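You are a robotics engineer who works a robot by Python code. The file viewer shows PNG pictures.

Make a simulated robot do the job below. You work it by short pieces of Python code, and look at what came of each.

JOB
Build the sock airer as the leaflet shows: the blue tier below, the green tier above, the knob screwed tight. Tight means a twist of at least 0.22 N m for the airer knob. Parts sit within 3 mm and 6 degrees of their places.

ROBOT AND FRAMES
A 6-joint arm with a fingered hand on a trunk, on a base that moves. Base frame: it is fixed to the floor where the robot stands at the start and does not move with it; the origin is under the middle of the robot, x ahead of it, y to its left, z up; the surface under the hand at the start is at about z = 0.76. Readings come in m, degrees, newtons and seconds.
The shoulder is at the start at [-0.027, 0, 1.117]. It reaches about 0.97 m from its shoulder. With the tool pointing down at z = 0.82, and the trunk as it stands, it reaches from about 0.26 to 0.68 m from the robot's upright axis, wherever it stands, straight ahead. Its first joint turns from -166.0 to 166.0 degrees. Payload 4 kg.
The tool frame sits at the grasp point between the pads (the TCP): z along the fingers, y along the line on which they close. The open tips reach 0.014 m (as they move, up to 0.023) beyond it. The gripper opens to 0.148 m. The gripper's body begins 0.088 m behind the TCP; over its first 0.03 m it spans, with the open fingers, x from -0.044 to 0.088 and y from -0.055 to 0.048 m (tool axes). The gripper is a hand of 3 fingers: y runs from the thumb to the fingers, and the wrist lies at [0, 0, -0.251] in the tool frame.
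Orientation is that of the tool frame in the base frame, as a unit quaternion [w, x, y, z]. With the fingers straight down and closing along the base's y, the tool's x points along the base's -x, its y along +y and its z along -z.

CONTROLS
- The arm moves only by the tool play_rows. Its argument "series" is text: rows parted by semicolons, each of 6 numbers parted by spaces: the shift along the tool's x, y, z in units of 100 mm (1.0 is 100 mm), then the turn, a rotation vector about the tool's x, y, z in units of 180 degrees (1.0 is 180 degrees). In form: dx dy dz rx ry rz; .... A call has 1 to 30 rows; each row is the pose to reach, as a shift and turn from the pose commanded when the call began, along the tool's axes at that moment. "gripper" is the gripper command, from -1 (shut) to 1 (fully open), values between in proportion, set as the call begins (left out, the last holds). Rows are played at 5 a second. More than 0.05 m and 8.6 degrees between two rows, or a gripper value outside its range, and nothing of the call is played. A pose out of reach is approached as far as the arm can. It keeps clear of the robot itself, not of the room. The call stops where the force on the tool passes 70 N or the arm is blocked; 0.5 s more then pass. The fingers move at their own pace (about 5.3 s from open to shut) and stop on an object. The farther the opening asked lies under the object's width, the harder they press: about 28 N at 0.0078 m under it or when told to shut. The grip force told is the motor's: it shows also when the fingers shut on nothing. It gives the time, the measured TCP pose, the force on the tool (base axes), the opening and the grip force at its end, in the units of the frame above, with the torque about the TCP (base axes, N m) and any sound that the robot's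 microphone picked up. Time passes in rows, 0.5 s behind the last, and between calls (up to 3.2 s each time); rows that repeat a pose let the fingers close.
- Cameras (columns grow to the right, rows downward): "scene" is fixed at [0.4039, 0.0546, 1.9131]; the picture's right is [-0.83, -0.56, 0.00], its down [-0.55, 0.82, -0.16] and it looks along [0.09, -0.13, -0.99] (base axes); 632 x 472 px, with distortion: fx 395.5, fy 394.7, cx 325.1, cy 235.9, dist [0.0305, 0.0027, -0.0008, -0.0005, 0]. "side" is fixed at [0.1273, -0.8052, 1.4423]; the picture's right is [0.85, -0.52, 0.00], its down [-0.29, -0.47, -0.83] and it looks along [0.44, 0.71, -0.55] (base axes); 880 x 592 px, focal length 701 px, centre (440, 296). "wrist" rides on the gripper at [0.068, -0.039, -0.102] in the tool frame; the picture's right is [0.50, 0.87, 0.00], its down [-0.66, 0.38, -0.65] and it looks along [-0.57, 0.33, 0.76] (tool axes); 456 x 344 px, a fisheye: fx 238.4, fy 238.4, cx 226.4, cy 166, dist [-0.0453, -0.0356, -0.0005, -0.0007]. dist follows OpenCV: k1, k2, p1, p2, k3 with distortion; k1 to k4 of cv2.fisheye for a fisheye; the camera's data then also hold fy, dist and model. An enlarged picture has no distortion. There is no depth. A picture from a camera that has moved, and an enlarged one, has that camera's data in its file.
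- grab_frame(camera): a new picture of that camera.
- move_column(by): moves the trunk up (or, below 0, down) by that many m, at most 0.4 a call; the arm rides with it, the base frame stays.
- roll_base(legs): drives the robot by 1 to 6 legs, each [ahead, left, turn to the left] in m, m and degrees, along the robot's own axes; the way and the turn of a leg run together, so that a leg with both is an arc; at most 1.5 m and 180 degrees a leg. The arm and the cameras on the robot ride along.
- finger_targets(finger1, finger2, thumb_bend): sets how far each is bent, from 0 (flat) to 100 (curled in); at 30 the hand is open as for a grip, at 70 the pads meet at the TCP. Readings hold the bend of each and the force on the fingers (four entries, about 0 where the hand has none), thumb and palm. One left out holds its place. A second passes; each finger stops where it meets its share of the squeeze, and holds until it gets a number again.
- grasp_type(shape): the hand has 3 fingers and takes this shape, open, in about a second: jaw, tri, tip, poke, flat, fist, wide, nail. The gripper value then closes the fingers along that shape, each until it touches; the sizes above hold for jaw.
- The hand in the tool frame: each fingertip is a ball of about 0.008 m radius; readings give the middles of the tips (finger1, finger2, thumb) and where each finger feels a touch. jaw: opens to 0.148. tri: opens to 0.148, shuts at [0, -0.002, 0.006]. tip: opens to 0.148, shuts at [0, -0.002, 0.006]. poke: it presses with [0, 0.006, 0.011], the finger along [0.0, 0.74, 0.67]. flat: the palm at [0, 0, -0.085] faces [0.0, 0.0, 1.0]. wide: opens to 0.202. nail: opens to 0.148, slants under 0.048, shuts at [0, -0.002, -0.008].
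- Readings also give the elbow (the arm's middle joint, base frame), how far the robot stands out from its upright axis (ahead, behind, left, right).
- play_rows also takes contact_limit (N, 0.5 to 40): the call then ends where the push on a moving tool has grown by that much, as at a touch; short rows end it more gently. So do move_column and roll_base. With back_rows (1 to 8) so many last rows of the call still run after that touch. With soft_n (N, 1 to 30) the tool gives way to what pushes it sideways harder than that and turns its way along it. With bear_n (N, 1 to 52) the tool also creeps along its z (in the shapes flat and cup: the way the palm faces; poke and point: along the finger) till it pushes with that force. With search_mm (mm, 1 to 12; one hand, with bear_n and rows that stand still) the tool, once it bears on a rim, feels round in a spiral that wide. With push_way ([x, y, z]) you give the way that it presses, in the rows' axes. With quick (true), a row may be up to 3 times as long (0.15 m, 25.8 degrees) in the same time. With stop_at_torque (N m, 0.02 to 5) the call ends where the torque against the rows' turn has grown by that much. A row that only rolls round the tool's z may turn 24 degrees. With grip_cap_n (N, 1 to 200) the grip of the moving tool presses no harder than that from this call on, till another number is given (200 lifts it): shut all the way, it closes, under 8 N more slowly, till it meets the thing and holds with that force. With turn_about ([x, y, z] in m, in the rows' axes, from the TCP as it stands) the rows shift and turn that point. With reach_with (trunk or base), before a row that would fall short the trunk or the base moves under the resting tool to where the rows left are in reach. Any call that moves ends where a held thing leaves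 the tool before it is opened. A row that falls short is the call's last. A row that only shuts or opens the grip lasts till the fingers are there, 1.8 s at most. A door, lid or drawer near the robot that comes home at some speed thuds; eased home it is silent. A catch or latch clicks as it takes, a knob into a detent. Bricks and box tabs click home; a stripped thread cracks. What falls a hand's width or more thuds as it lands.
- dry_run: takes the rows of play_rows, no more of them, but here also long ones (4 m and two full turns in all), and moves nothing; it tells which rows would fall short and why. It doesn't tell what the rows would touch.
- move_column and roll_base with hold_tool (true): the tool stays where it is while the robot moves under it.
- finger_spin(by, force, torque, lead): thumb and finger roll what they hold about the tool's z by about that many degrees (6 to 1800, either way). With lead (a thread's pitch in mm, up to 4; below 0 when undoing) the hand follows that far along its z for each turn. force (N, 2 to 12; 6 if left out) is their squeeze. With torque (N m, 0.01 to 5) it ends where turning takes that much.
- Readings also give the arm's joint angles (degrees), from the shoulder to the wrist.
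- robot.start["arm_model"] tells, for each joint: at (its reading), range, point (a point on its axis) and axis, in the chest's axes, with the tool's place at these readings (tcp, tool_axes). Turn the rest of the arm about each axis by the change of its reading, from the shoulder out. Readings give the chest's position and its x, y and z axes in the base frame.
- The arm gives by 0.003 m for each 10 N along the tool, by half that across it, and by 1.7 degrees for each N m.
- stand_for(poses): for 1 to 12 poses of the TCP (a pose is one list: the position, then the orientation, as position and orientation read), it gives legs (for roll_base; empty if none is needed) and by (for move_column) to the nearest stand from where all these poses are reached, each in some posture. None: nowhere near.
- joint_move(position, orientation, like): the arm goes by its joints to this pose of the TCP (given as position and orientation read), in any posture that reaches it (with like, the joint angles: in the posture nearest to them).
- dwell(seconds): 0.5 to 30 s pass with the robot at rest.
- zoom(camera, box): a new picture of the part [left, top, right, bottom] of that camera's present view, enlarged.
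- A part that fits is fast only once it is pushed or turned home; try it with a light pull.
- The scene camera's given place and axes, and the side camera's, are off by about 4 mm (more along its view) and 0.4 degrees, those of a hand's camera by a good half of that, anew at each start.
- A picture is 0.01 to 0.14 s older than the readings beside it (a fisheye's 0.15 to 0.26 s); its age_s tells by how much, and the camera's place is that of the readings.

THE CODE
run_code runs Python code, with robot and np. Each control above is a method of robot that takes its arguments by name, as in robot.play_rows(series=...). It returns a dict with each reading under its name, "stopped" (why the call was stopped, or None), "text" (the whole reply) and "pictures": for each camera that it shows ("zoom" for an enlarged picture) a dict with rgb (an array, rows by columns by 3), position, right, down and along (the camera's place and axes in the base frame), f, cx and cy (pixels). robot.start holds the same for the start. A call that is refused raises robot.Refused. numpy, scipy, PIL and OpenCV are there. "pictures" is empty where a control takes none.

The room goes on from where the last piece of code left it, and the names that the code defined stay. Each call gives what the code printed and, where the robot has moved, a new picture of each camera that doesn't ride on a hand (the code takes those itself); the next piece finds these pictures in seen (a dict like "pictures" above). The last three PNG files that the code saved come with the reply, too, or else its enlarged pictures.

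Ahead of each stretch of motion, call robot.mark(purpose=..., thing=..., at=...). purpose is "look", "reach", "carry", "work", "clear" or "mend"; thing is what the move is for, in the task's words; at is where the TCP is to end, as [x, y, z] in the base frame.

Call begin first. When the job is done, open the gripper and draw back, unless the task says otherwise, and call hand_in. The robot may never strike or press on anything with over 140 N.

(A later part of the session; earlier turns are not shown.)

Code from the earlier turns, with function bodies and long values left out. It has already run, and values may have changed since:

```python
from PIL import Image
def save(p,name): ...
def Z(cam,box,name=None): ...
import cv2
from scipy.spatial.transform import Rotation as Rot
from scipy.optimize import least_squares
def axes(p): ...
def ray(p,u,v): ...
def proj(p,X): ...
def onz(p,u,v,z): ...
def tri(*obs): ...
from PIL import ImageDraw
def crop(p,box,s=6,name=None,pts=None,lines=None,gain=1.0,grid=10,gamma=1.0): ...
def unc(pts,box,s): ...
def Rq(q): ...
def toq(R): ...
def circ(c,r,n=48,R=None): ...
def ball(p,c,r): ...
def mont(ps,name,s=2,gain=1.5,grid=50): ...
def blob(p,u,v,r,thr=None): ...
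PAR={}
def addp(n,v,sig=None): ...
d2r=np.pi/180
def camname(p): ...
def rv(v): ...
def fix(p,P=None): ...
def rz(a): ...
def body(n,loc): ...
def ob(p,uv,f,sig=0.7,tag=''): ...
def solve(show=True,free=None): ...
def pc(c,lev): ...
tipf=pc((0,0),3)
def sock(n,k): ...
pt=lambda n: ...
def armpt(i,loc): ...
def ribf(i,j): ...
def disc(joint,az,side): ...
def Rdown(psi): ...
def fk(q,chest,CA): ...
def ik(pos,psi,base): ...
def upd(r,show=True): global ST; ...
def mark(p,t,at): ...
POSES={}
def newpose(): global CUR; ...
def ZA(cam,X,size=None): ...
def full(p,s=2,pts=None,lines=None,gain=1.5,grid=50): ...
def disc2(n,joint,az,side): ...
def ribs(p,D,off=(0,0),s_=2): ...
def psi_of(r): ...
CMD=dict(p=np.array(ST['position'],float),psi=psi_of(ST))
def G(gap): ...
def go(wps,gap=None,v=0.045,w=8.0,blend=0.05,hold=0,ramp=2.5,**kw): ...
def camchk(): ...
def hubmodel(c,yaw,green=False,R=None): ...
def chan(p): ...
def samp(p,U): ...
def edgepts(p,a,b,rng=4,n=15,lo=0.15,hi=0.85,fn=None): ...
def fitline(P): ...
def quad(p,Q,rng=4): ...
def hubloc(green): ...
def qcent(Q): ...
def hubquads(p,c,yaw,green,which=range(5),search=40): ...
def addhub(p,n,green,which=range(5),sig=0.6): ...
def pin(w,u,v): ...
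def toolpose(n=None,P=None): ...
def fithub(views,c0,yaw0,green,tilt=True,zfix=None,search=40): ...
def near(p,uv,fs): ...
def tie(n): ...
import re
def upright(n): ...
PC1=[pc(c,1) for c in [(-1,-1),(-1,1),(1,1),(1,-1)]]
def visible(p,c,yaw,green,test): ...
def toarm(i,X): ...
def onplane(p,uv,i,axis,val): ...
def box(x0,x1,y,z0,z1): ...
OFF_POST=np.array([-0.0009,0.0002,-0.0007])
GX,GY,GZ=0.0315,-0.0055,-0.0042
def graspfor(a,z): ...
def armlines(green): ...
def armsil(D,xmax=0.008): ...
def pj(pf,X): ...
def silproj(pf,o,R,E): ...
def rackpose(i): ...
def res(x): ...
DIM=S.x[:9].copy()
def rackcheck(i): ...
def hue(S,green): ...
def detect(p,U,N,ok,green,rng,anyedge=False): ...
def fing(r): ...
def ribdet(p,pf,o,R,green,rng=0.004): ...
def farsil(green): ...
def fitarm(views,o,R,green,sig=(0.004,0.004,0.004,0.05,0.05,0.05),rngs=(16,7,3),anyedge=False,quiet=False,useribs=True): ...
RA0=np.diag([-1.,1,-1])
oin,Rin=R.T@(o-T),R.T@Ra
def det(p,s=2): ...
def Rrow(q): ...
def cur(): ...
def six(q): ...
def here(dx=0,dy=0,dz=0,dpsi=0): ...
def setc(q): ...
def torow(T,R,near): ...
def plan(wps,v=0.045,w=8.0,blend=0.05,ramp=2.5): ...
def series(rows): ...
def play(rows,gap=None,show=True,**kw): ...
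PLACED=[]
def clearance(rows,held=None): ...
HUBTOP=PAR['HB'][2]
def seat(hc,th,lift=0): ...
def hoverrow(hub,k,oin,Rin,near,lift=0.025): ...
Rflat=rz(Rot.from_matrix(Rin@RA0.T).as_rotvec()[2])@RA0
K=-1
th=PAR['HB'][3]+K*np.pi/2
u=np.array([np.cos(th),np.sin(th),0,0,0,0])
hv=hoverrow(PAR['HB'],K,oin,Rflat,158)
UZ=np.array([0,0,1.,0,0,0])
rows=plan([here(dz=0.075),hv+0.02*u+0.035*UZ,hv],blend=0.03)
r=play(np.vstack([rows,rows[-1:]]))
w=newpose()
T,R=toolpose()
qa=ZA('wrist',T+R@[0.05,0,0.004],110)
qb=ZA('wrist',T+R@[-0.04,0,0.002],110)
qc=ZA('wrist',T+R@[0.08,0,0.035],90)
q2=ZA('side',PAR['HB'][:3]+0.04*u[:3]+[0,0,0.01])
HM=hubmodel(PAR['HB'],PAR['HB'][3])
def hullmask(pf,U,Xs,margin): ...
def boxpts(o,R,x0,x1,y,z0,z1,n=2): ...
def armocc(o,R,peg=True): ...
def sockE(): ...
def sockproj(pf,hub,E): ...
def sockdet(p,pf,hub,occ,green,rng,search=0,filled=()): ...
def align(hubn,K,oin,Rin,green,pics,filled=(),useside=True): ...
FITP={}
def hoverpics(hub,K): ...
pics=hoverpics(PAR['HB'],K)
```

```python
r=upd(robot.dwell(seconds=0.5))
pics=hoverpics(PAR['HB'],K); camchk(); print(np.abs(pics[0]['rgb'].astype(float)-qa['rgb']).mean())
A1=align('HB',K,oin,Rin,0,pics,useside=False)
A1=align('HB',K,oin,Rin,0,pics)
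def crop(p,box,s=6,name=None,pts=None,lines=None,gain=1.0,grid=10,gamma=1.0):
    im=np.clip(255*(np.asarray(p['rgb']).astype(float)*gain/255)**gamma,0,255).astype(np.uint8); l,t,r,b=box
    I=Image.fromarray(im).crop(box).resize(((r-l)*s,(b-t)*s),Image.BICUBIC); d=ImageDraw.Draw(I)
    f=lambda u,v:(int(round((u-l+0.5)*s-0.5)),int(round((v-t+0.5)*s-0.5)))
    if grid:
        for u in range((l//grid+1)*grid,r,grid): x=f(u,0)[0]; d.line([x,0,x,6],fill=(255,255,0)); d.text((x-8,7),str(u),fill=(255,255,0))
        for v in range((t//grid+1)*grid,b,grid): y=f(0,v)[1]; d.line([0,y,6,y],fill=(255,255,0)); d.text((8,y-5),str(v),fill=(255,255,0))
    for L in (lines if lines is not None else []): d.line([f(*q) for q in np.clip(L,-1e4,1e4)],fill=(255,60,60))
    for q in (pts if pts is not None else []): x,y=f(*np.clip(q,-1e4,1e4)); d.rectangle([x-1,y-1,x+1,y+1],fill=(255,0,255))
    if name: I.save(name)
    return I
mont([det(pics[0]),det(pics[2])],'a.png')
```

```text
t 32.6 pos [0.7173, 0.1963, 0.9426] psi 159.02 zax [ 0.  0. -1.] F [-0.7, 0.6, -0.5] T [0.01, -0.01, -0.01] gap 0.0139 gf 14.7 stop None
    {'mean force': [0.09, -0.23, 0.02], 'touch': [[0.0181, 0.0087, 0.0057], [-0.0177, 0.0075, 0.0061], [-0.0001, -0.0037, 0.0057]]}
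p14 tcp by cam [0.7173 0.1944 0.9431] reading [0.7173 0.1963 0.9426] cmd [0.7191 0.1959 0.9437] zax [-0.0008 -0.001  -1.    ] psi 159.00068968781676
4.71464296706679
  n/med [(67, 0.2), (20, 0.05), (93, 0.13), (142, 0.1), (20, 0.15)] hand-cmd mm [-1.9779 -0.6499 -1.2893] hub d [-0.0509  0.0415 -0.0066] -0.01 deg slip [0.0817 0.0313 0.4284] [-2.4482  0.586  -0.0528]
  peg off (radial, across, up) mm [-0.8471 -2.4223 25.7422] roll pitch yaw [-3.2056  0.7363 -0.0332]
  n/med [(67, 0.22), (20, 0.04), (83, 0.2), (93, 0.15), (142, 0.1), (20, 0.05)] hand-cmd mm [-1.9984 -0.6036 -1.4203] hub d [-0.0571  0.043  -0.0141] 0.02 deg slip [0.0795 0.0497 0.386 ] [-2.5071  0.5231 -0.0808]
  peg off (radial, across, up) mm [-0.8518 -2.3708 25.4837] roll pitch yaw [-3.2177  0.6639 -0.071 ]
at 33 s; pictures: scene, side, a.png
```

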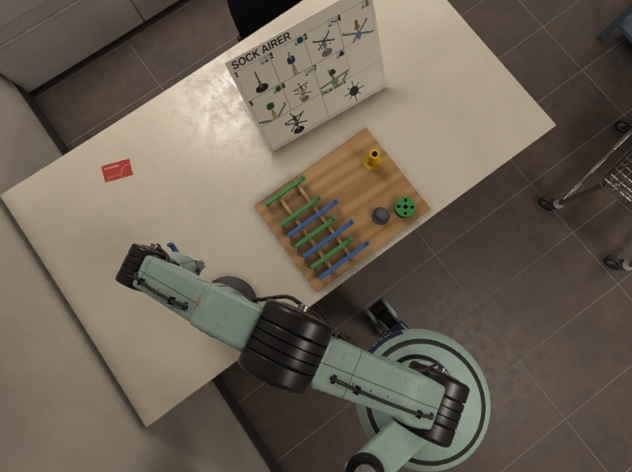

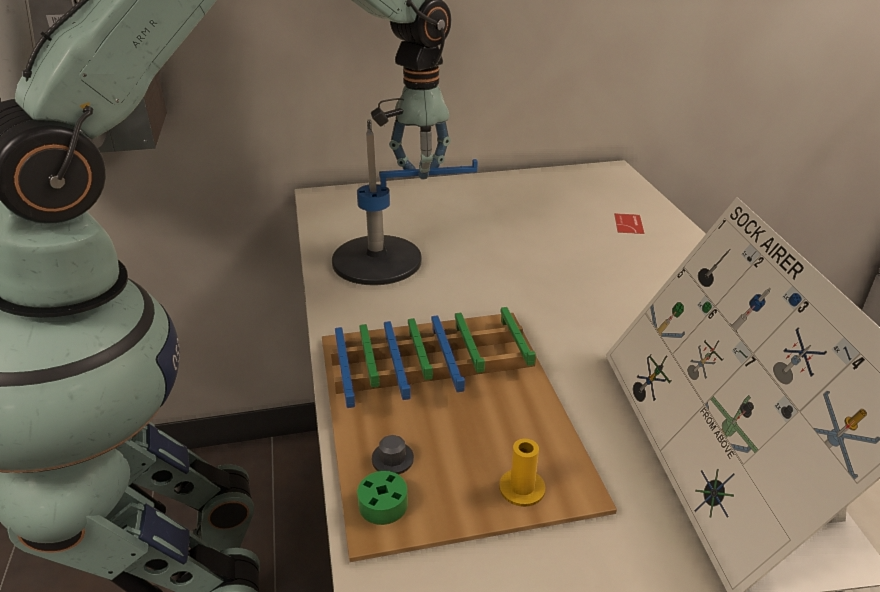

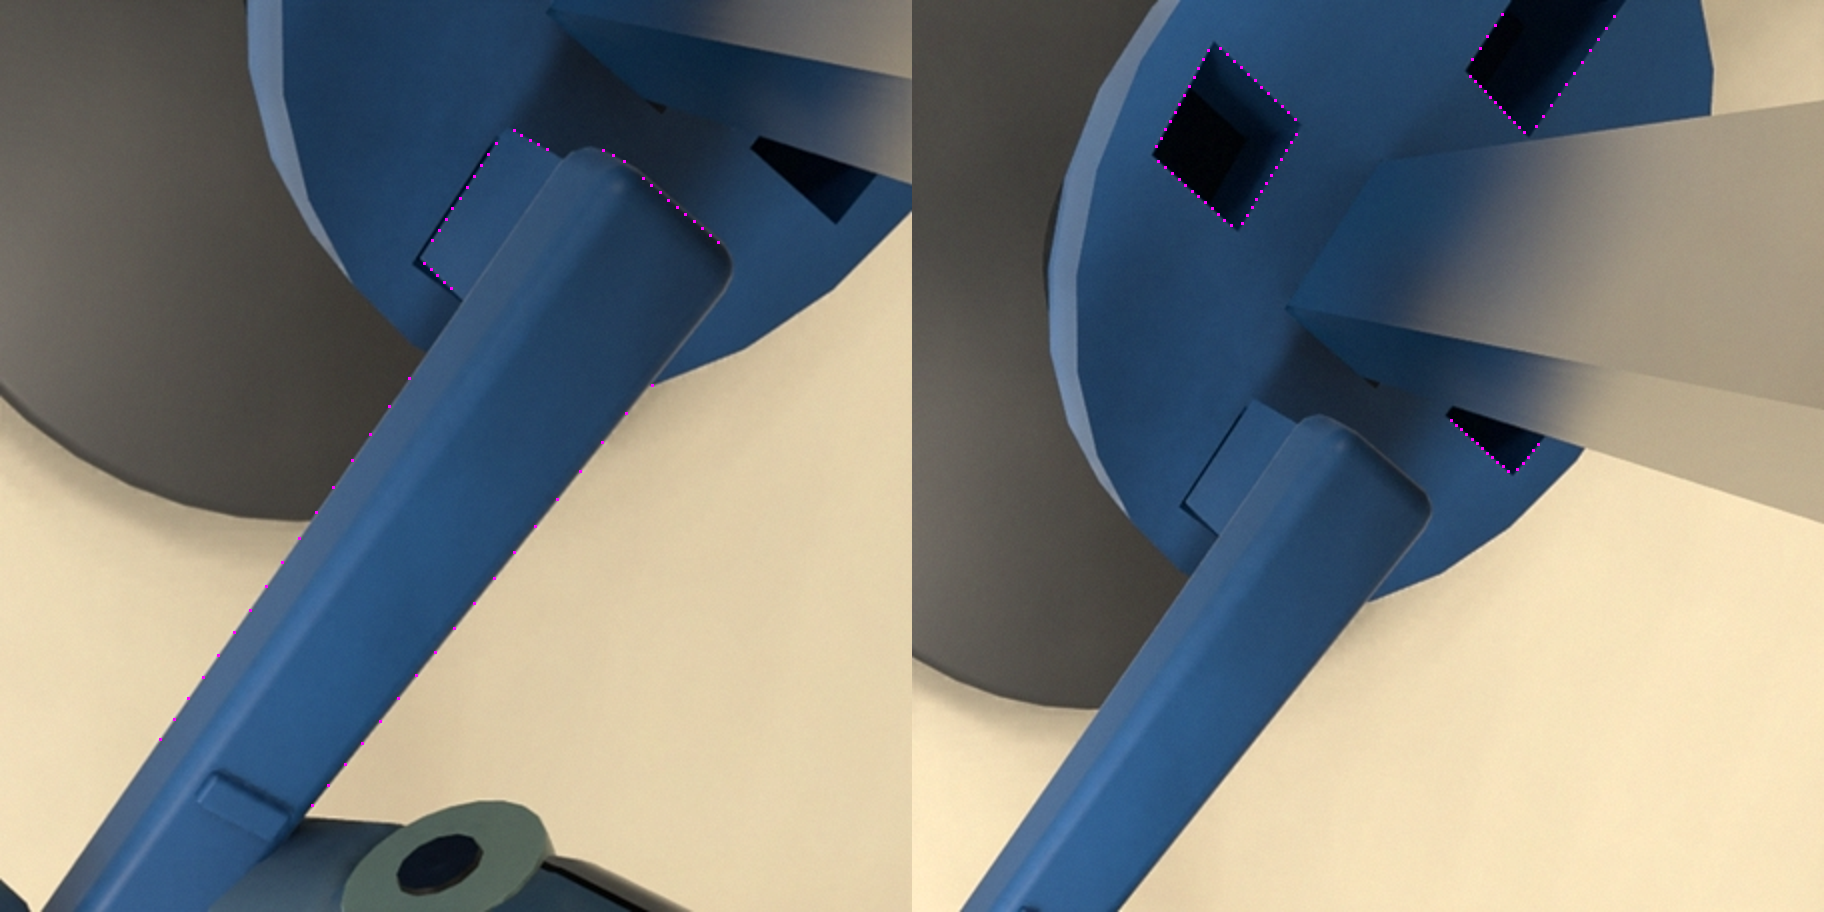

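```python
PEGL=np.array([DIM[5],0,-0.0277])
def insrow(A,lift,gain=0.85):
    Ra=A['Rs']@rv((1-gain)*A['ang']*d2r*np.array([1,1,0])); o=A['os']+A['Rs']@PEGL+[0,0,lift]-Ra@PEGL
    Rt=Ra@A['Ri'].T; Tt=o-Rt@A['oi']; c=A['cmd']
    return torow(c[:3]+Tt-A['T'],Rt@A['R'].T@Rrow(c).as_matrix(),c[3])
A1['cmd']=cur()
rows=[insrow(A1,l) for l in (0.024,0.022,0.0195,0.017,0.014,0.010,0.006,0.003,0.001,-0.001)]; print(rows[0]-cur()); clearance(rows,(A1['oi'],A1['Ri'],0))
r=play(rows,contact_limit=4)
pics=hoverpics(PAR['HB'],K); mont([full(pics[0]),full(pics[3],s=1)],'a.png')
A2=align('HB',K,A1['oi'],A1['Ri'],0,pics)
```

```text
[ 0.0009  0.0008 -0.0008  0.071  -2.7301 -0.5881]
room mm (hand, bar): {'post': (np.float64(25.2), np.float64(7.8)), 'hub': (np.float64(31.1), np.float64(-5.0))}
t 34.9 pos [0.7182, 0.1964, 0.9168] psi 159.01 zax [ 0.0234  0.0384 -0.999 ] F [-0.7, 0.4, 0.0] T [0.02, 0.0, 0.0] gap 0.0138 gf 14.1 stop None
    {'touch': [[0.0174, 0.0085, 0.0064], [-0.0174, 0.0071, 0.0056], [-0.0004, -0.0042, 0.0058]]}
    meas-cmd mm [-1.8346 -0.3117 -1.0793] J [-23.6, 36.9, 0.0, 85.1, -1.6, 48.9, -59.8] chest z 1.1211 ff [7.6, 6.8, 0.0, 0.0, 14.4, 0.0]
  n/med [(44, 0.25), (20, 0.28), (54, 0.23), (72, 0.29), (96, 0.13), (20, 0.89)] hand-cmd mm [-1.967  -0.3453 -0.6319] hub d [ 0.0386 -0.0143 -0.017 ] 0.76 deg slip [ 0.0101  0.0565 -0.0964] [-1.6359  0.0122  0.0231]
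  peg off (radial, across, up) mm [-0.4136 -0.0796  0.3286] roll pitch yaw [-1.5053  0.6033 -0.8716]
at 35 s; pictures: scene, side, a.png
```

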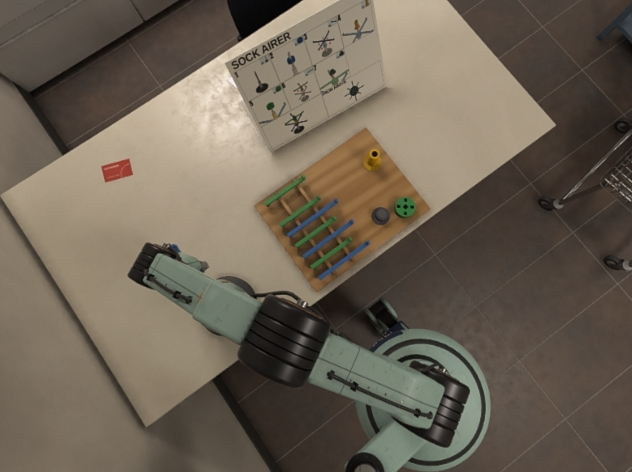

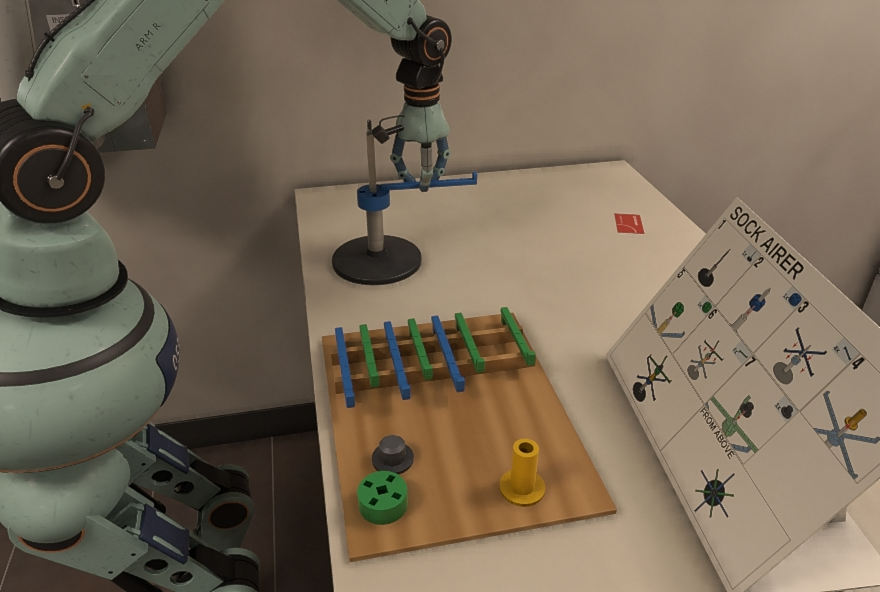

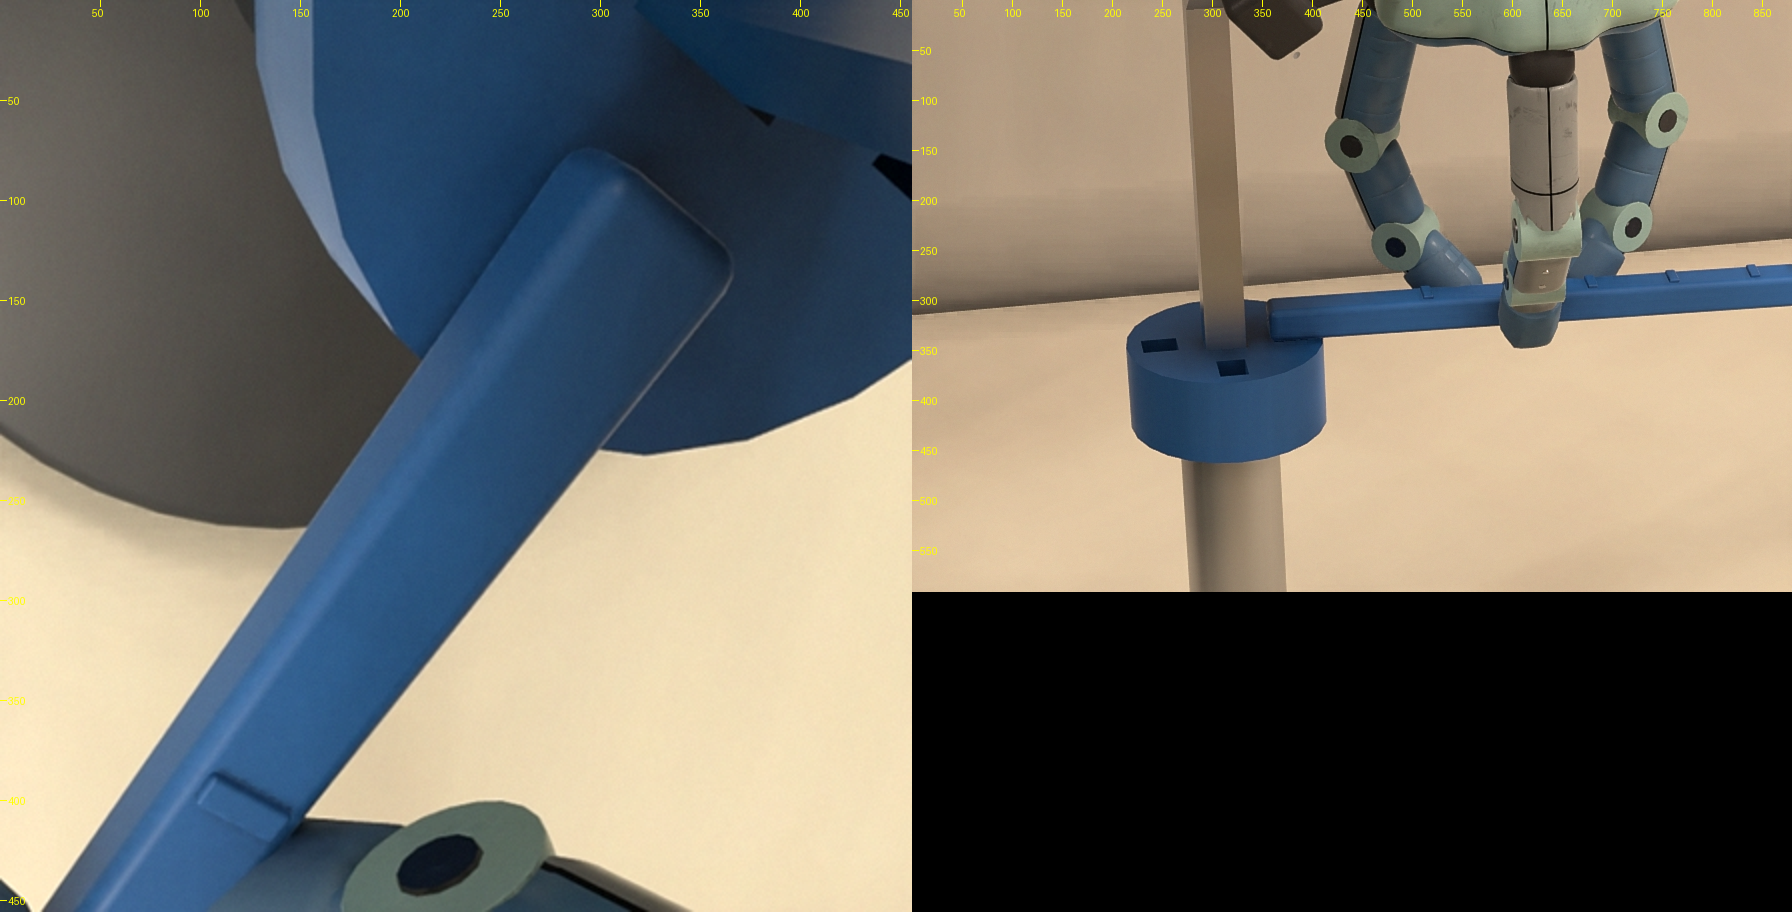

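```python
GY=-0.0048; GZ=-0.005; OFF_RACK=np.array([-0.0013,-0.0005,-0.0005]); OFF_POST=np.array([-0.0016,-0.0003,-0.001])
def release(name):
    mark('clear',name,CMD['p']+[0,0,0.05]); r=upd(robot.finger_targets(finger1=55,finger2=55,thumb_bend=62)); fing(r); return r
def toarmrows(i,via=(),up=0.06,blend=0.03):
    gp,gpsi=graspfor(PAR['arm%d'%i],PAR['armz'][0]); gp=gp-OFF_RACK
    rows=plan([here(dz=up)]+list(via)+[[gp[0],gp[1],gp[2]+0.07,gpsi],[gp[0],gp[1],gp[2]+0.022,gpsi]],blend=blend); print(len(rows)); clearance(rows[1:]); return rows,gp
def sidearm(hub,K,green):
    o,Ra=seat(hub,hub[3]+K*np.pi/2); q=ZA('side',o+Ra@[0.03,0,0],170)
    o2,R2,_=fitarm([(q,'all')],o,Ra,green,sig=(.0003,.003,.002,.01,.03,.04),rngs=(14,6,3)); return q
release('blue arm'); q=sidearm(PAR['HB'],-1,0); PLACED.append((PAR['HB'][3]/d2r-90,HUBTOP+0.0097,0.185))
rows,gp=toarmrows(4); mark('reach','blue arm',gp)
r=play(rows,gap=0.028); r=upd(robot.dwell(seconds=0.5),False); fing(r)
d,dpsi,qa=rackcheck(4); q=sidearm(PAR['HB'],-1,0); mont([det(qa),det(q,1)],'a.png')
```

```text
t 36.0 pos [0.7183, 0.1965, 0.9171] psi 159.01 zax [ 0.0234  0.0384 -0.999 ] F [-0.2, -0.2, 0.7] T [0.01, 0.0, -0.01] gap 0.036 gf 0.0 stop None
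    {'mean force': [0.11, -0.33, -0.08]}
   tips [[0.0297, 0.0176, 0.0058], [-0.0308, 0.0184, 0.0061], [0.0, -0.0222, 0.0065]] bend [55.0, 55.0, 62.0] ff [0.1, 0.1, 0.0, 0.0, 0.0, 0.0]
  arm fit n [[52, 0, 8, 0]] ribs [] med px 0.09 d mm [ 5.3613 -0.8866 -4.666 ] deg [-0.044   2.1152 -3.8431]
16
room mm (hand, bar): {'post': (np.float64(26.3), None), 'hub': (np.float64(31.1), None), 'arm-21': (np.float64(-5.0), None)}
t 39.7 pos [0.5796, -0.1065, 0.8241] psi 70.30 zax [ 0.0016  0.0012 -1.    ] F [-0.5, 0.5, -0.5] T [0.01, 0.0, 0.03] gap 0.0276 gf 0.1 stop None
    meas-cmd mm [-1.8192  0.1867 -2.0359] J [10.7, 36.4, 0.0, 106.6, 3.5, 29.1, -9.0] chest z 1.1211 ff [0.0, 0.0, 0.0, 0.0, 0.0, 0.1]
   tips [[0.018, 0.0105, 0.0054], [-0.0184, 0.0117, 0.0061], [0.0, -0.0223, 0.0055]] bend [63.0, 63.0, 63.0] ff [0.0, 0.0, 0.1, 0.0, 0.0, 0.0]
  arm fit n [[38, 13, 10, 10], [25, 0, 0, 0]] ribs [(0, -0.6), (0, -0.1), (1, 0.5), (2, 0.8)] med px 0.29 d mm [0.591  0.1888 1.2592] deg [-0.0008  0.0002  0.1693]
to grasp mm [  0.7212  -0.2574 -20.1105] dpsi -0.06
  arm fit n [[40, 0, 8, 0]] ribs [] med px 0.07 d mm [ 5.1513 -2.7956 -3.7291] deg [ 0.1329  1.8792 -4.2341]
at 40 s; pictures: scene, side, a.png
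```

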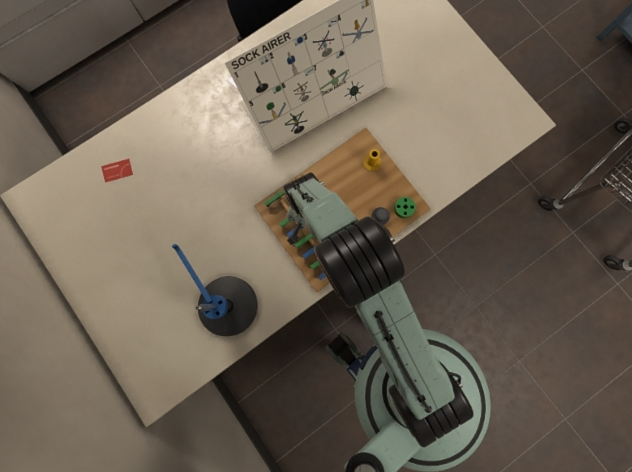

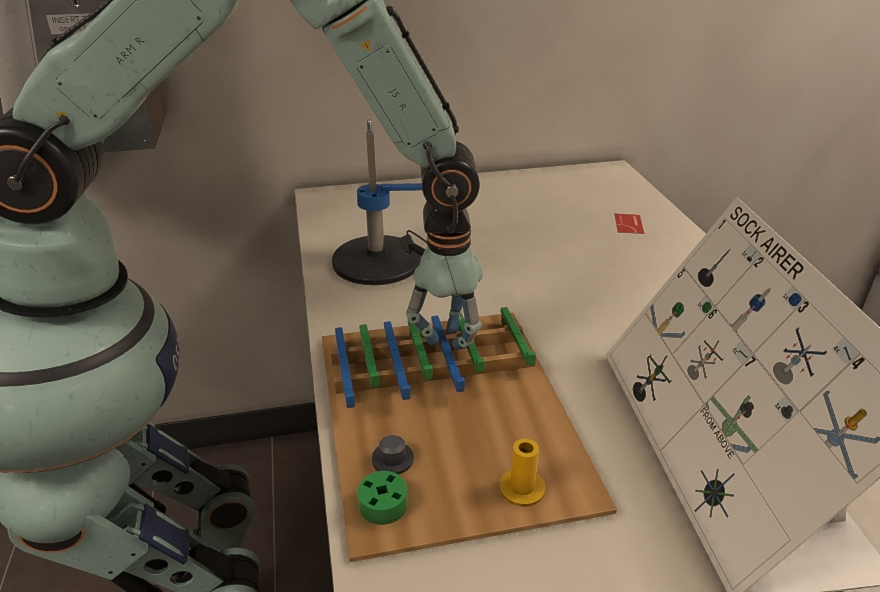

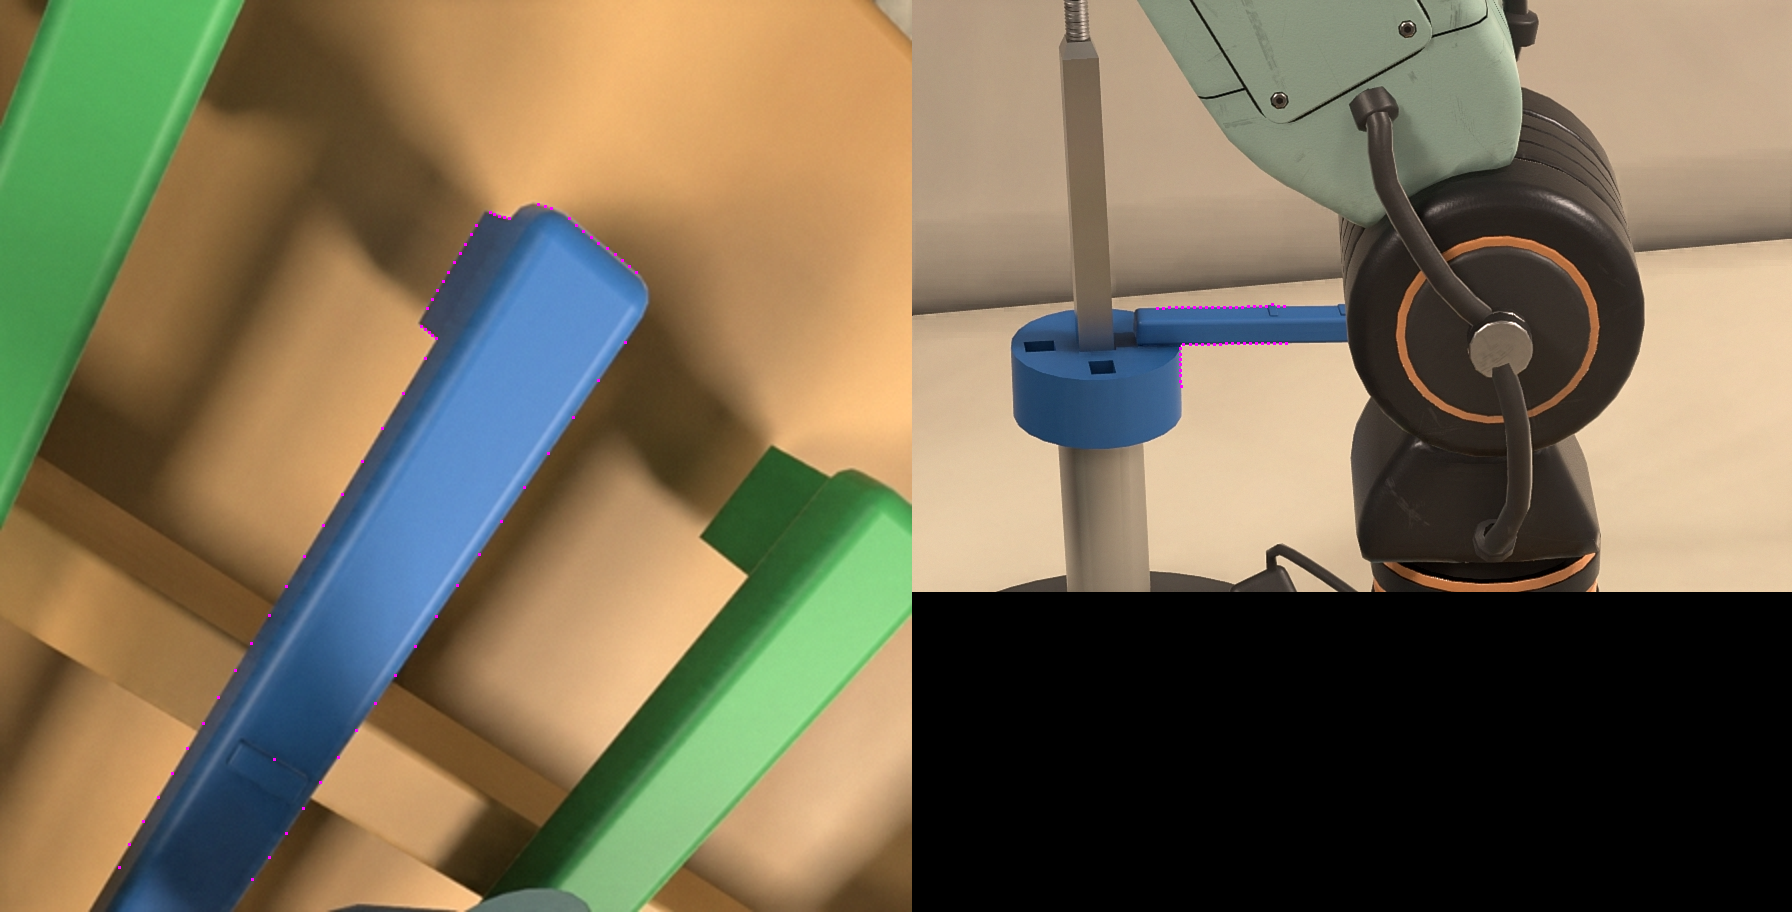

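```python
def fithubfixed(hubn,green,filled,cams=('scene','side'),store=True):
    hub0=PAR[hubn].copy(); ps=[ZA(c,hub0[:3]) for c in cams]; x=np.zeros(4); sig=np.array([.001,.001,.0005,3*d2r])
    for rng in (4,3,2):
        D=[(fix(p),)+sockdet(p,fix(p),hub0+x,[],green,rng,0,filled) for p in ps]
        S=least_squares(lambda x:np.r_[np.concatenate([((sockproj(pf,hub0+x,E)[0]-Q)*N).sum(1)/.5 for pf,E,Q,N in D if len(E)]),x/sig],x,x_scale=sig,loss='cauchy'); x=S.x
    print(hubn,'n',[len(d[1]) for d in D],'d mm',x[:3]*1e3,'yaw %.2f'%((hub0+x)[3]/d2r))
    if store: PAR[hubn]=hub0+x
def placedarm(hub,K,green,cams=('scene','side')):
    o0,R0=seat(hub,hub[3]+K*np.pi/2); piv=np.array([DIM[5],0,-0.0097]); hw,zt,zb,rho=DIM[:4]
    E=np.array([[x,sy*(hw-rho),z,0,sy,0,0,0,sz,rho,0] for sy in(-1,1) for sz,z in((1,zt-rho),(-1,zb+rho)) for x in np.linspace(-0.028,0.078 if green else 0.112,40)])
    ps=[ZA(c,o0+R0@[0.035,0,0]) for c in cams]; x=np.zeros(4); sig=np.array([.0004,.002,.04,.05])
    def pose(x): R=R0@rv([0,x[2],x[3]]); return o0+R0@(piv+[0,x[0],x[1]])-R@piv,R
    for rng in (24,10,4,3):
        D=[]
        for p in ps:
            pf=fix(p); U,N,ok=silproj(pf,*pose(x),E); Q,ok=detect(p,U,N,ok,green,rng); D.append((pf,E[ok],Q[ok],N[ok])); p['_det']=Q[ok]
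        S=least_squares(lambda x:np.r_[np.concatenate([((silproj(pf,*pose(x),E_)[0]-Q)*N).sum(1)/.5 for pf,E_,Q,N in D if len(E_)]),x/sig],x,x_scale=sig,loss='soft_l1'); x=S.x
    print('arm',K,'n',[len(d[1]) for d in D],'across/up mm',x[:2]*1e3,'droop, yaw to hub',x[2:]/d2r,'med %.2f'%np.median(np.abs(S.fun))); return ps
fithubfixed('HB',0,[-1]); ps=placedarm(PAR['HB'],-1,0)
q=ZA('scene',PAR['HB'][:3]); mont([det(ps[0],1),crop(q,(150,150,450,330),4,pts=proj(fix(q),[f(PAR) for f in PC1]+[tipf(PAR)]),gain=1.7,grid=0)],'a.png')
```

```text
HB n [119, 85] d mm [ 0.1193 -0.3819  0.6341] yaw 68.37
arm -1 n [80, 32] across/up mm [-0.1454 -0.2586] droop, yaw to hub [3.8867 0.3037] med 0.12
at 40 s; pictures: a.png
```

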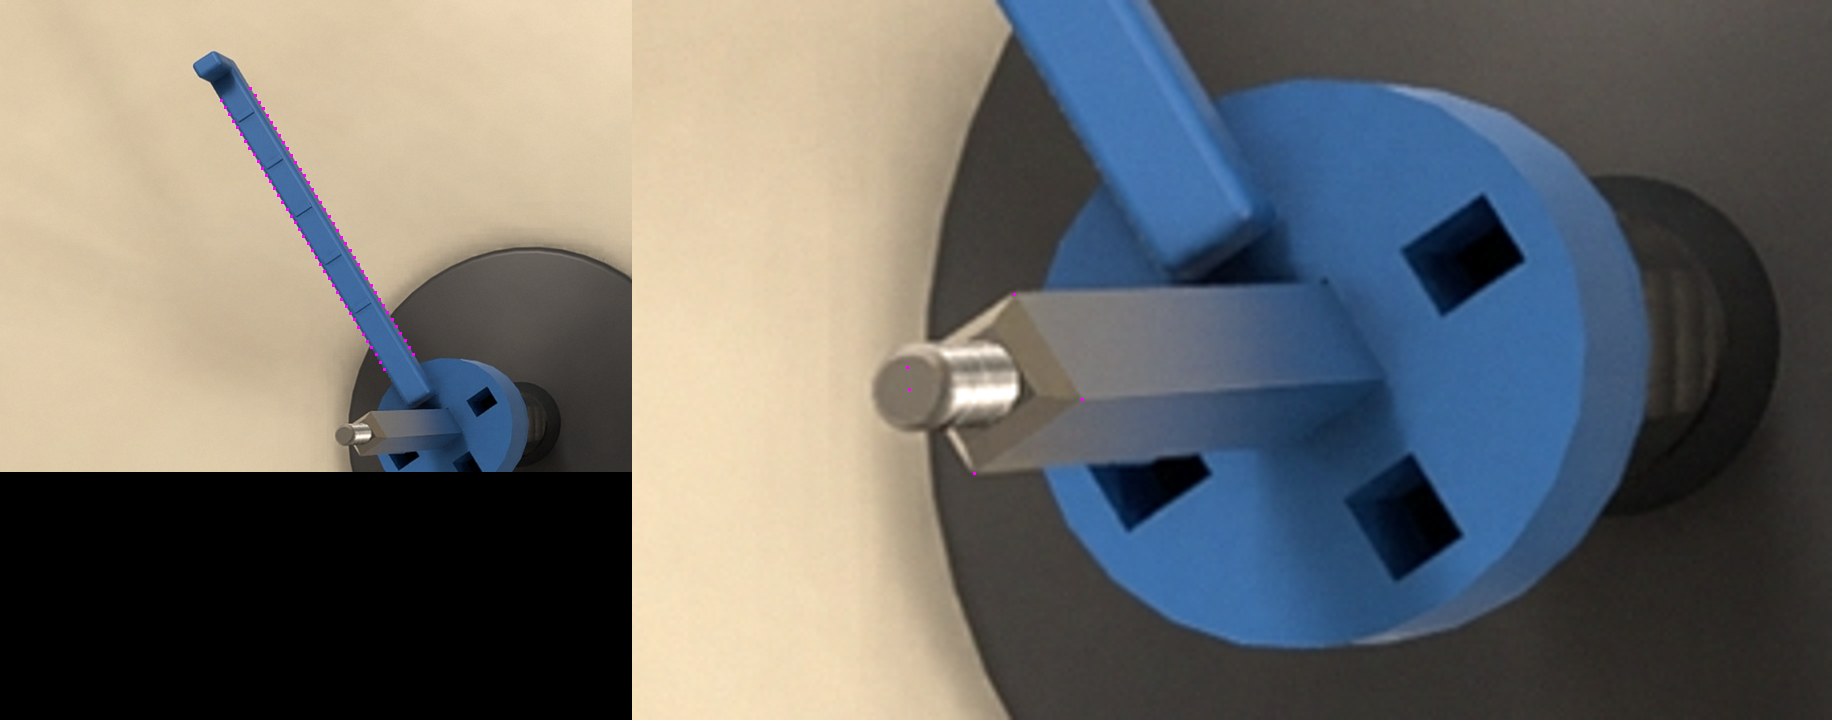

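```python
def hubR(h): return (rv([h[4],h[5],0]) if len(h)>4 else np.eye(3))@rz(h[3])
def sockproj(pf,hub,E):
    M=hubR(hub); X=hub[:3]+E[:,:3]@M.T; n=E[:,3:6]@M.T; U=pj(pf,X); t=pj(pf,X+1e-4*np.cross(n,M[:,2]))-U; t/=np.linalg.norm(t,axis=1)[:,None]
    N=np.c_[-t[:,1],t[:,0]]; N*=np.sign((N*(pj(pf,X+1e-4*n)-U)).sum(1))[:,None]
    v=pf['position']-X; return U,N,(v*n).sum(1)/np.linalg.norm(v,axis=1)
def seat6(hub,K):
    Ra=hubR(hub)@rz(K*np.pi/2); return hub[:3]+Ra@[PAR['hubr'][0]-DIM[5],0,-DIM[2]],Ra
HUB={'HB':np.r_[0.6348,0.2304,0.9058,68.45*d2r,0,0]}
def fithubfixed(hubn,green,filled,cams=('scene','side'),store=True):
    hub0=HUB[hubn].copy(); ps=[ZA(c,hub0[:3]) for c in cams]; x=np.zeros(6); sig=np.array([.0007,.0007,.0007,3*d2r,1.5*d2r,1.5*d2r])
    for rng in (4,3,2):
        D=[(fix(p),)+sockdet(p,fix(p),hub0+x,[],green,rng,0,filled) for p in ps]
        S=least_squares(lambda x:np.r_[np.concatenate([((sockproj(pf,hub0+x,E)[0]-Q)*N).sum(1)/.7 for pf,E,Q,N in D if len(E)]),x/sig],x,x_scale=sig,loss='cauchy'); x=S.x
    h=hub0+x; print(hubn,'n',[len(d[1]) for d in D],h[:3],'d mm',x[:3]*1e3,'yaw,tilt',h[3:]/d2r)
    if store: HUB[hubn]=h
def align(hubn,K,oin,Rin,green,pics,filled=(),useside=True):
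    qa,qb,qc,q2=pics; n=CUR; PAR[n]=np.zeros(6); T,R=toolpose(); hub0=HUB[hubn].copy()
    Tm=0.5*(CMD['p']+OFF_POST)+0.25*(T+POSES[n]['T']); e0=np.r_[Tm-T,0.6*Rot.from_matrix(Rrow(cur()).as_matrix()@R.T).as_rotvec()]
    sig=np.r_[[.0012]*3,[.15*d2r]*2,.3*d2r,[.0004,.0004,.0002,1*d2r,.5*d2r,.5*d2r],[.001]*3,[2*d2r]*3]; x=np.zeros(18); piv=np.array([GX,0,-0.005])
    def un(x):
        P=dict(PAR); P[n]=e0+x[:6]; T,R=toolpose(n,P); Ri=Rin@rv(x[15:]); oi=oin+Rin@(x[12:15]+piv)-Ri@piv
        return P,T,R,hub0+x[6:12],oi,Ri
    AV=[(qa,armsil(DIM,0.002)),(qb,farsil(green))]+([(q2,np.vstack([armsil(DIM,-0.012),farsil(green)]))] if useside else [])
    for it,(ra,rs) in enumerate([(14,4),(6,4),(3,3),(2.5,2)]):
        P,T,R,hub,oi,Ri=un(x); o,Ra=T+R@oi,R@Ri; DA=[];DS=[];RB=[]
        for p in pics: p['_det']=np.zeros((0,2))
        for p,E in AV:
            if p is q2 and it==0: continue
            pf=fix(p,P); U,N,ok0=silproj(pf,o,Ra,E); Q,ok=detect(p,U,N,ok0.copy(),green,ra)
            if it>=2 and p is qa:
                k=ok0&~ok&(E[:,10]>0)&~((E[:,10]>1)&hullmask(pf,U,armocc(o,Ra,False),3))&~((E[:,10]==1)&hullmask(pf,U,armocc(o,Ra)[1:],3)); Q2,ok2=detect(p,U,N,k,green,ra+2*(it==2),True); Q[ok2]=Q2[ok2]; ok|=ok2
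            if ok.any(): DA.append((p,E[ok],Q[ok],N[ok])); p['_det']=np.vstack([p['_det'],Q[ok]])
            if p is not q2: RB+=[(p,)+b for b in ribdet(p,pf,o,Ra,green,0.005 if it<2 else 0.002)]
        for p in (qc,q2):
            E,Q,N=sockdet(p,fix(p,P),hub,armocc(o,Ra),green,rs,30 if it==0 and p is qc else 0,filled)
            if len(E): DS.append((p,E,Q,N)); p['_det']=np.vstack([p['_det'],Q])
        def res(x,parts=False):
            P,T,R,hub,oi,Ri=un(x); o,Ra=T+R@oi,R@Ri; F={id(p):fix(p,P) for p in pics}
            L=[((silproj(F[id(p)],o,Ra,E)[0]-Q)*N).sum(1)/(1.0 if p is q2 else .6) for p,E,Q,N in DA]+[((sockproj(F[id(p)],hub,E)[0]-Q)*N).sum(1)/(1.0 if p is q2 else .6) for p,E,Q,N in DS]+[np.repeat([(pj(F[id(p)],(o+Ra@L_)[None])[0]-Q)@N/0.6 for p,L_,Q,N,j in RB],4)]
            return L if parts else np.r_[np.concatenate(L),x/sig]
        S=least_squares(res,x,x_scale=sig,loss='soft_l1' if it<2 else 'cauchy',max_nfev=30); x=S.x
    P,T,R,hub,oi,Ri=un(x); FITP[n]=P[n]; o,Ra=T+R@oi,R@Ri; os_,Rs=seat6(hub,K)
    print('  n/med',[(len(v),round(float(np.median(np.abs(v))),2)) for v in res(x,True) if len(v)],'hand-cmd mm',(T-CMD['p'])*1e3,'hub d',x[6:9]*1e3,hub[3:]/d2r,'slip',x[12:15]*1e3,x[15:]/d2r)
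    e=Rs.T@(o+Ra@PEGL-os_-Rs@PEGL); ang=Rot.from_matrix(Rs.T@Ra).as_rotvec()/d2r
    print('  peg off (radial, across, up) mm',e*1e3,'roll pitch yaw',ang); PAR.pop(n)
    return dict(T=T,R=R,hub=hub,oi=oi,Ri=Ri,o=o,Ra=Ra,os=os_,Rs=Rs,e=e,ang=ang,cmd=cur())
def insrow(A,lift,gain=0.85):
    # follows the socket's own axis, and ends level
    Rs=A['Rs']; f=np.clip(1-lift/0.012,0,1); lev=rz(np.arctan2(Rs[1,0],Rs[0,0])); Rw=Rs@rv(f*Rot.from_matrix(Rs.T@lev).as_rotvec())
    Ra=Rw@rv((1-gain)*A['ang']*d2r*np.array([1,1,0])); m=np.array([DIM[5],0,DIM[2]]); o=A['os']+Rs@m+Rw@(PEGL-m+[0,0,lift])-Ra@PEGL
    Rt=Ra@A['Ri'].T; Tt=o-Rt@A['oi']; c=A['cmd']
    return torow(c[:3]+Tt-A['T'],Rt@A['R'].T@Rrow(c).as_matrix(),c[3])
def griparm(i,d,dpsi):
    assert np.abs(d-[0,0,-0.021]).max()<0.004
    r=play([here(d[0]*.7,d[1]*.7,d[2]*.3,dpsi*.7),here(d[0],d[1],d[2]*.7,dpsi),here(*d,dpsi)],contact_limit=5); assert not r['stopped']
    r=upd(robot.finger_targets(finger1=64,finger2=64,thumb_bend=72)); fing(r)
    w=newpose(); T,R=toolpose(); qa=ZA('wrist',T+R@[0.05,0,0.004],110); qb=ZA('wrist',T+R@[-0.04,0,0.002],110); ft=np.array(r['fingertips'])
    o,Ra,_=fitarm([(qa,0.002),(qb,'far')],T+R@[GX,(ft[:2,1].mean()+ft[2,1])/2,0.0015],R@RA0,i%2,sig=(.004,.004,.004,.1,.05,.05),rngs=(24,10,5,3))
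    oin,Rin=R.T@(o-T),R.T@Ra; print('in hand',oin,Rot.from_matrix(Rin@RA0.T).as_rotvec()/d2r); return oin,Rin,(qa,qb)
def carryrows(hubn,K,oin,Rin,green,near,via=(),up=0.075,out=0.02,over=0.035,blend=0.03):
    h=HUB[hubn]; th=h[3]+K*np.pi/2; u=np.array([np.cos(th),np.sin(th),0,0,0,0])
    hv=hoverrow(h,K,oin,Rin,near,0.026)
    rows=plan([here(dz=up)]+[v(hv) if callable(v) else v for v in via]+[hv+out*u+over*UZ,hv],blend=blend); print(len(rows),hv); clearance(rows,(oin,Rin,green)); return rows
fithubfixed('HB',0,[-1])
oin,Rin,qq=griparm(4,d,dpsi); mont([det(qq[0]),det(qq[1])],'a.png')
K=1; rows=carryrows('HB',K,oin,Rin,0,-21); print(robot.dry_run(series=series(rows))['text'])
```

```text
HB n [119, 96] [0.6349 0.23   0.9061] d mm [ 0.0545 -0.3715  0.2937] yaw,tilt [68.6278  0.4306  1.6415]
t 41.5 pos [0.5807, -0.1076, 0.8041] psi 70.30 zax [ 0.0016  0.0012 -1.    ] F [0.2, -0.4, 0.3] T [-0.01, -0.01, 0.0] gap 0.0276 gf 0.1 stop None
    meas-cmd mm [-1.4405 -0.6559 -1.9254] J [10.6, 38.9, 0.0, 106.0, 3.7, 27.1, -9.2] chest z 1.1211 ff [0.0, 0.0, 0.0, 0.0, 0.0, 0.1]
t 42.7 pos [0.581, -0.1065, 0.8057] psi 70.30 zax [ 0.0016  0.0012 -1.    ] F [0.0, 0.2, 2.1] T [0.01, 0.02, -0.02] gap 0.0133 gf 13.4 stop None
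    {'mean force': [-0.35, 0.12, 1.02], 'touch': [[0.0173, 0.0065, 0.0072], [-0.0166, 0.0071, 0.007], [-0.0001, -0.0062, 0.0082]]}
   tips [[0.017, 0.0109, 0.0067], [-0.0171, 0.0111, 0.007], [0.0, -0.0109, 0.0087]] bend [63.0, 63.0, 70.0] ff [6.3, 6.6, 0.0, 0.0, 13.5, 0.0]
  arm fit n [[40, 13, 12, 10], [20, 0, 0, 0]] ribs [(0, -0.2), (2, 0.2), (3, 0.1), (4, 0.0)] med px 0.09 d mm [ 0.5093 -0.4808 -0.7704] deg [-0.2739 -0.0825 -0.1002]
in hand [ 0.031  -0.0004  0.0023] [ 0.2739 -0.0825  0.1002]
17 [  0.5506   0.2635   0.945  -21.272   -0.2739   0.0823]
room mm (hand, bar): {'post': (np.float64(11.2), np.float64(4.8)), 'hub': (np.float64(44.1), np.float64(8.2)), 'arm-21': (np.float64(76.7), np.float64(27.2))}
every row is in reach
fingertips at the last pose, as now bent (base frame): [[0.561, 0.247, 0.937], [0.529, 0.259, 0.937], [0.553, 0.274, 0.936]]
at 43 s; pictures: scene, side, a.png
```

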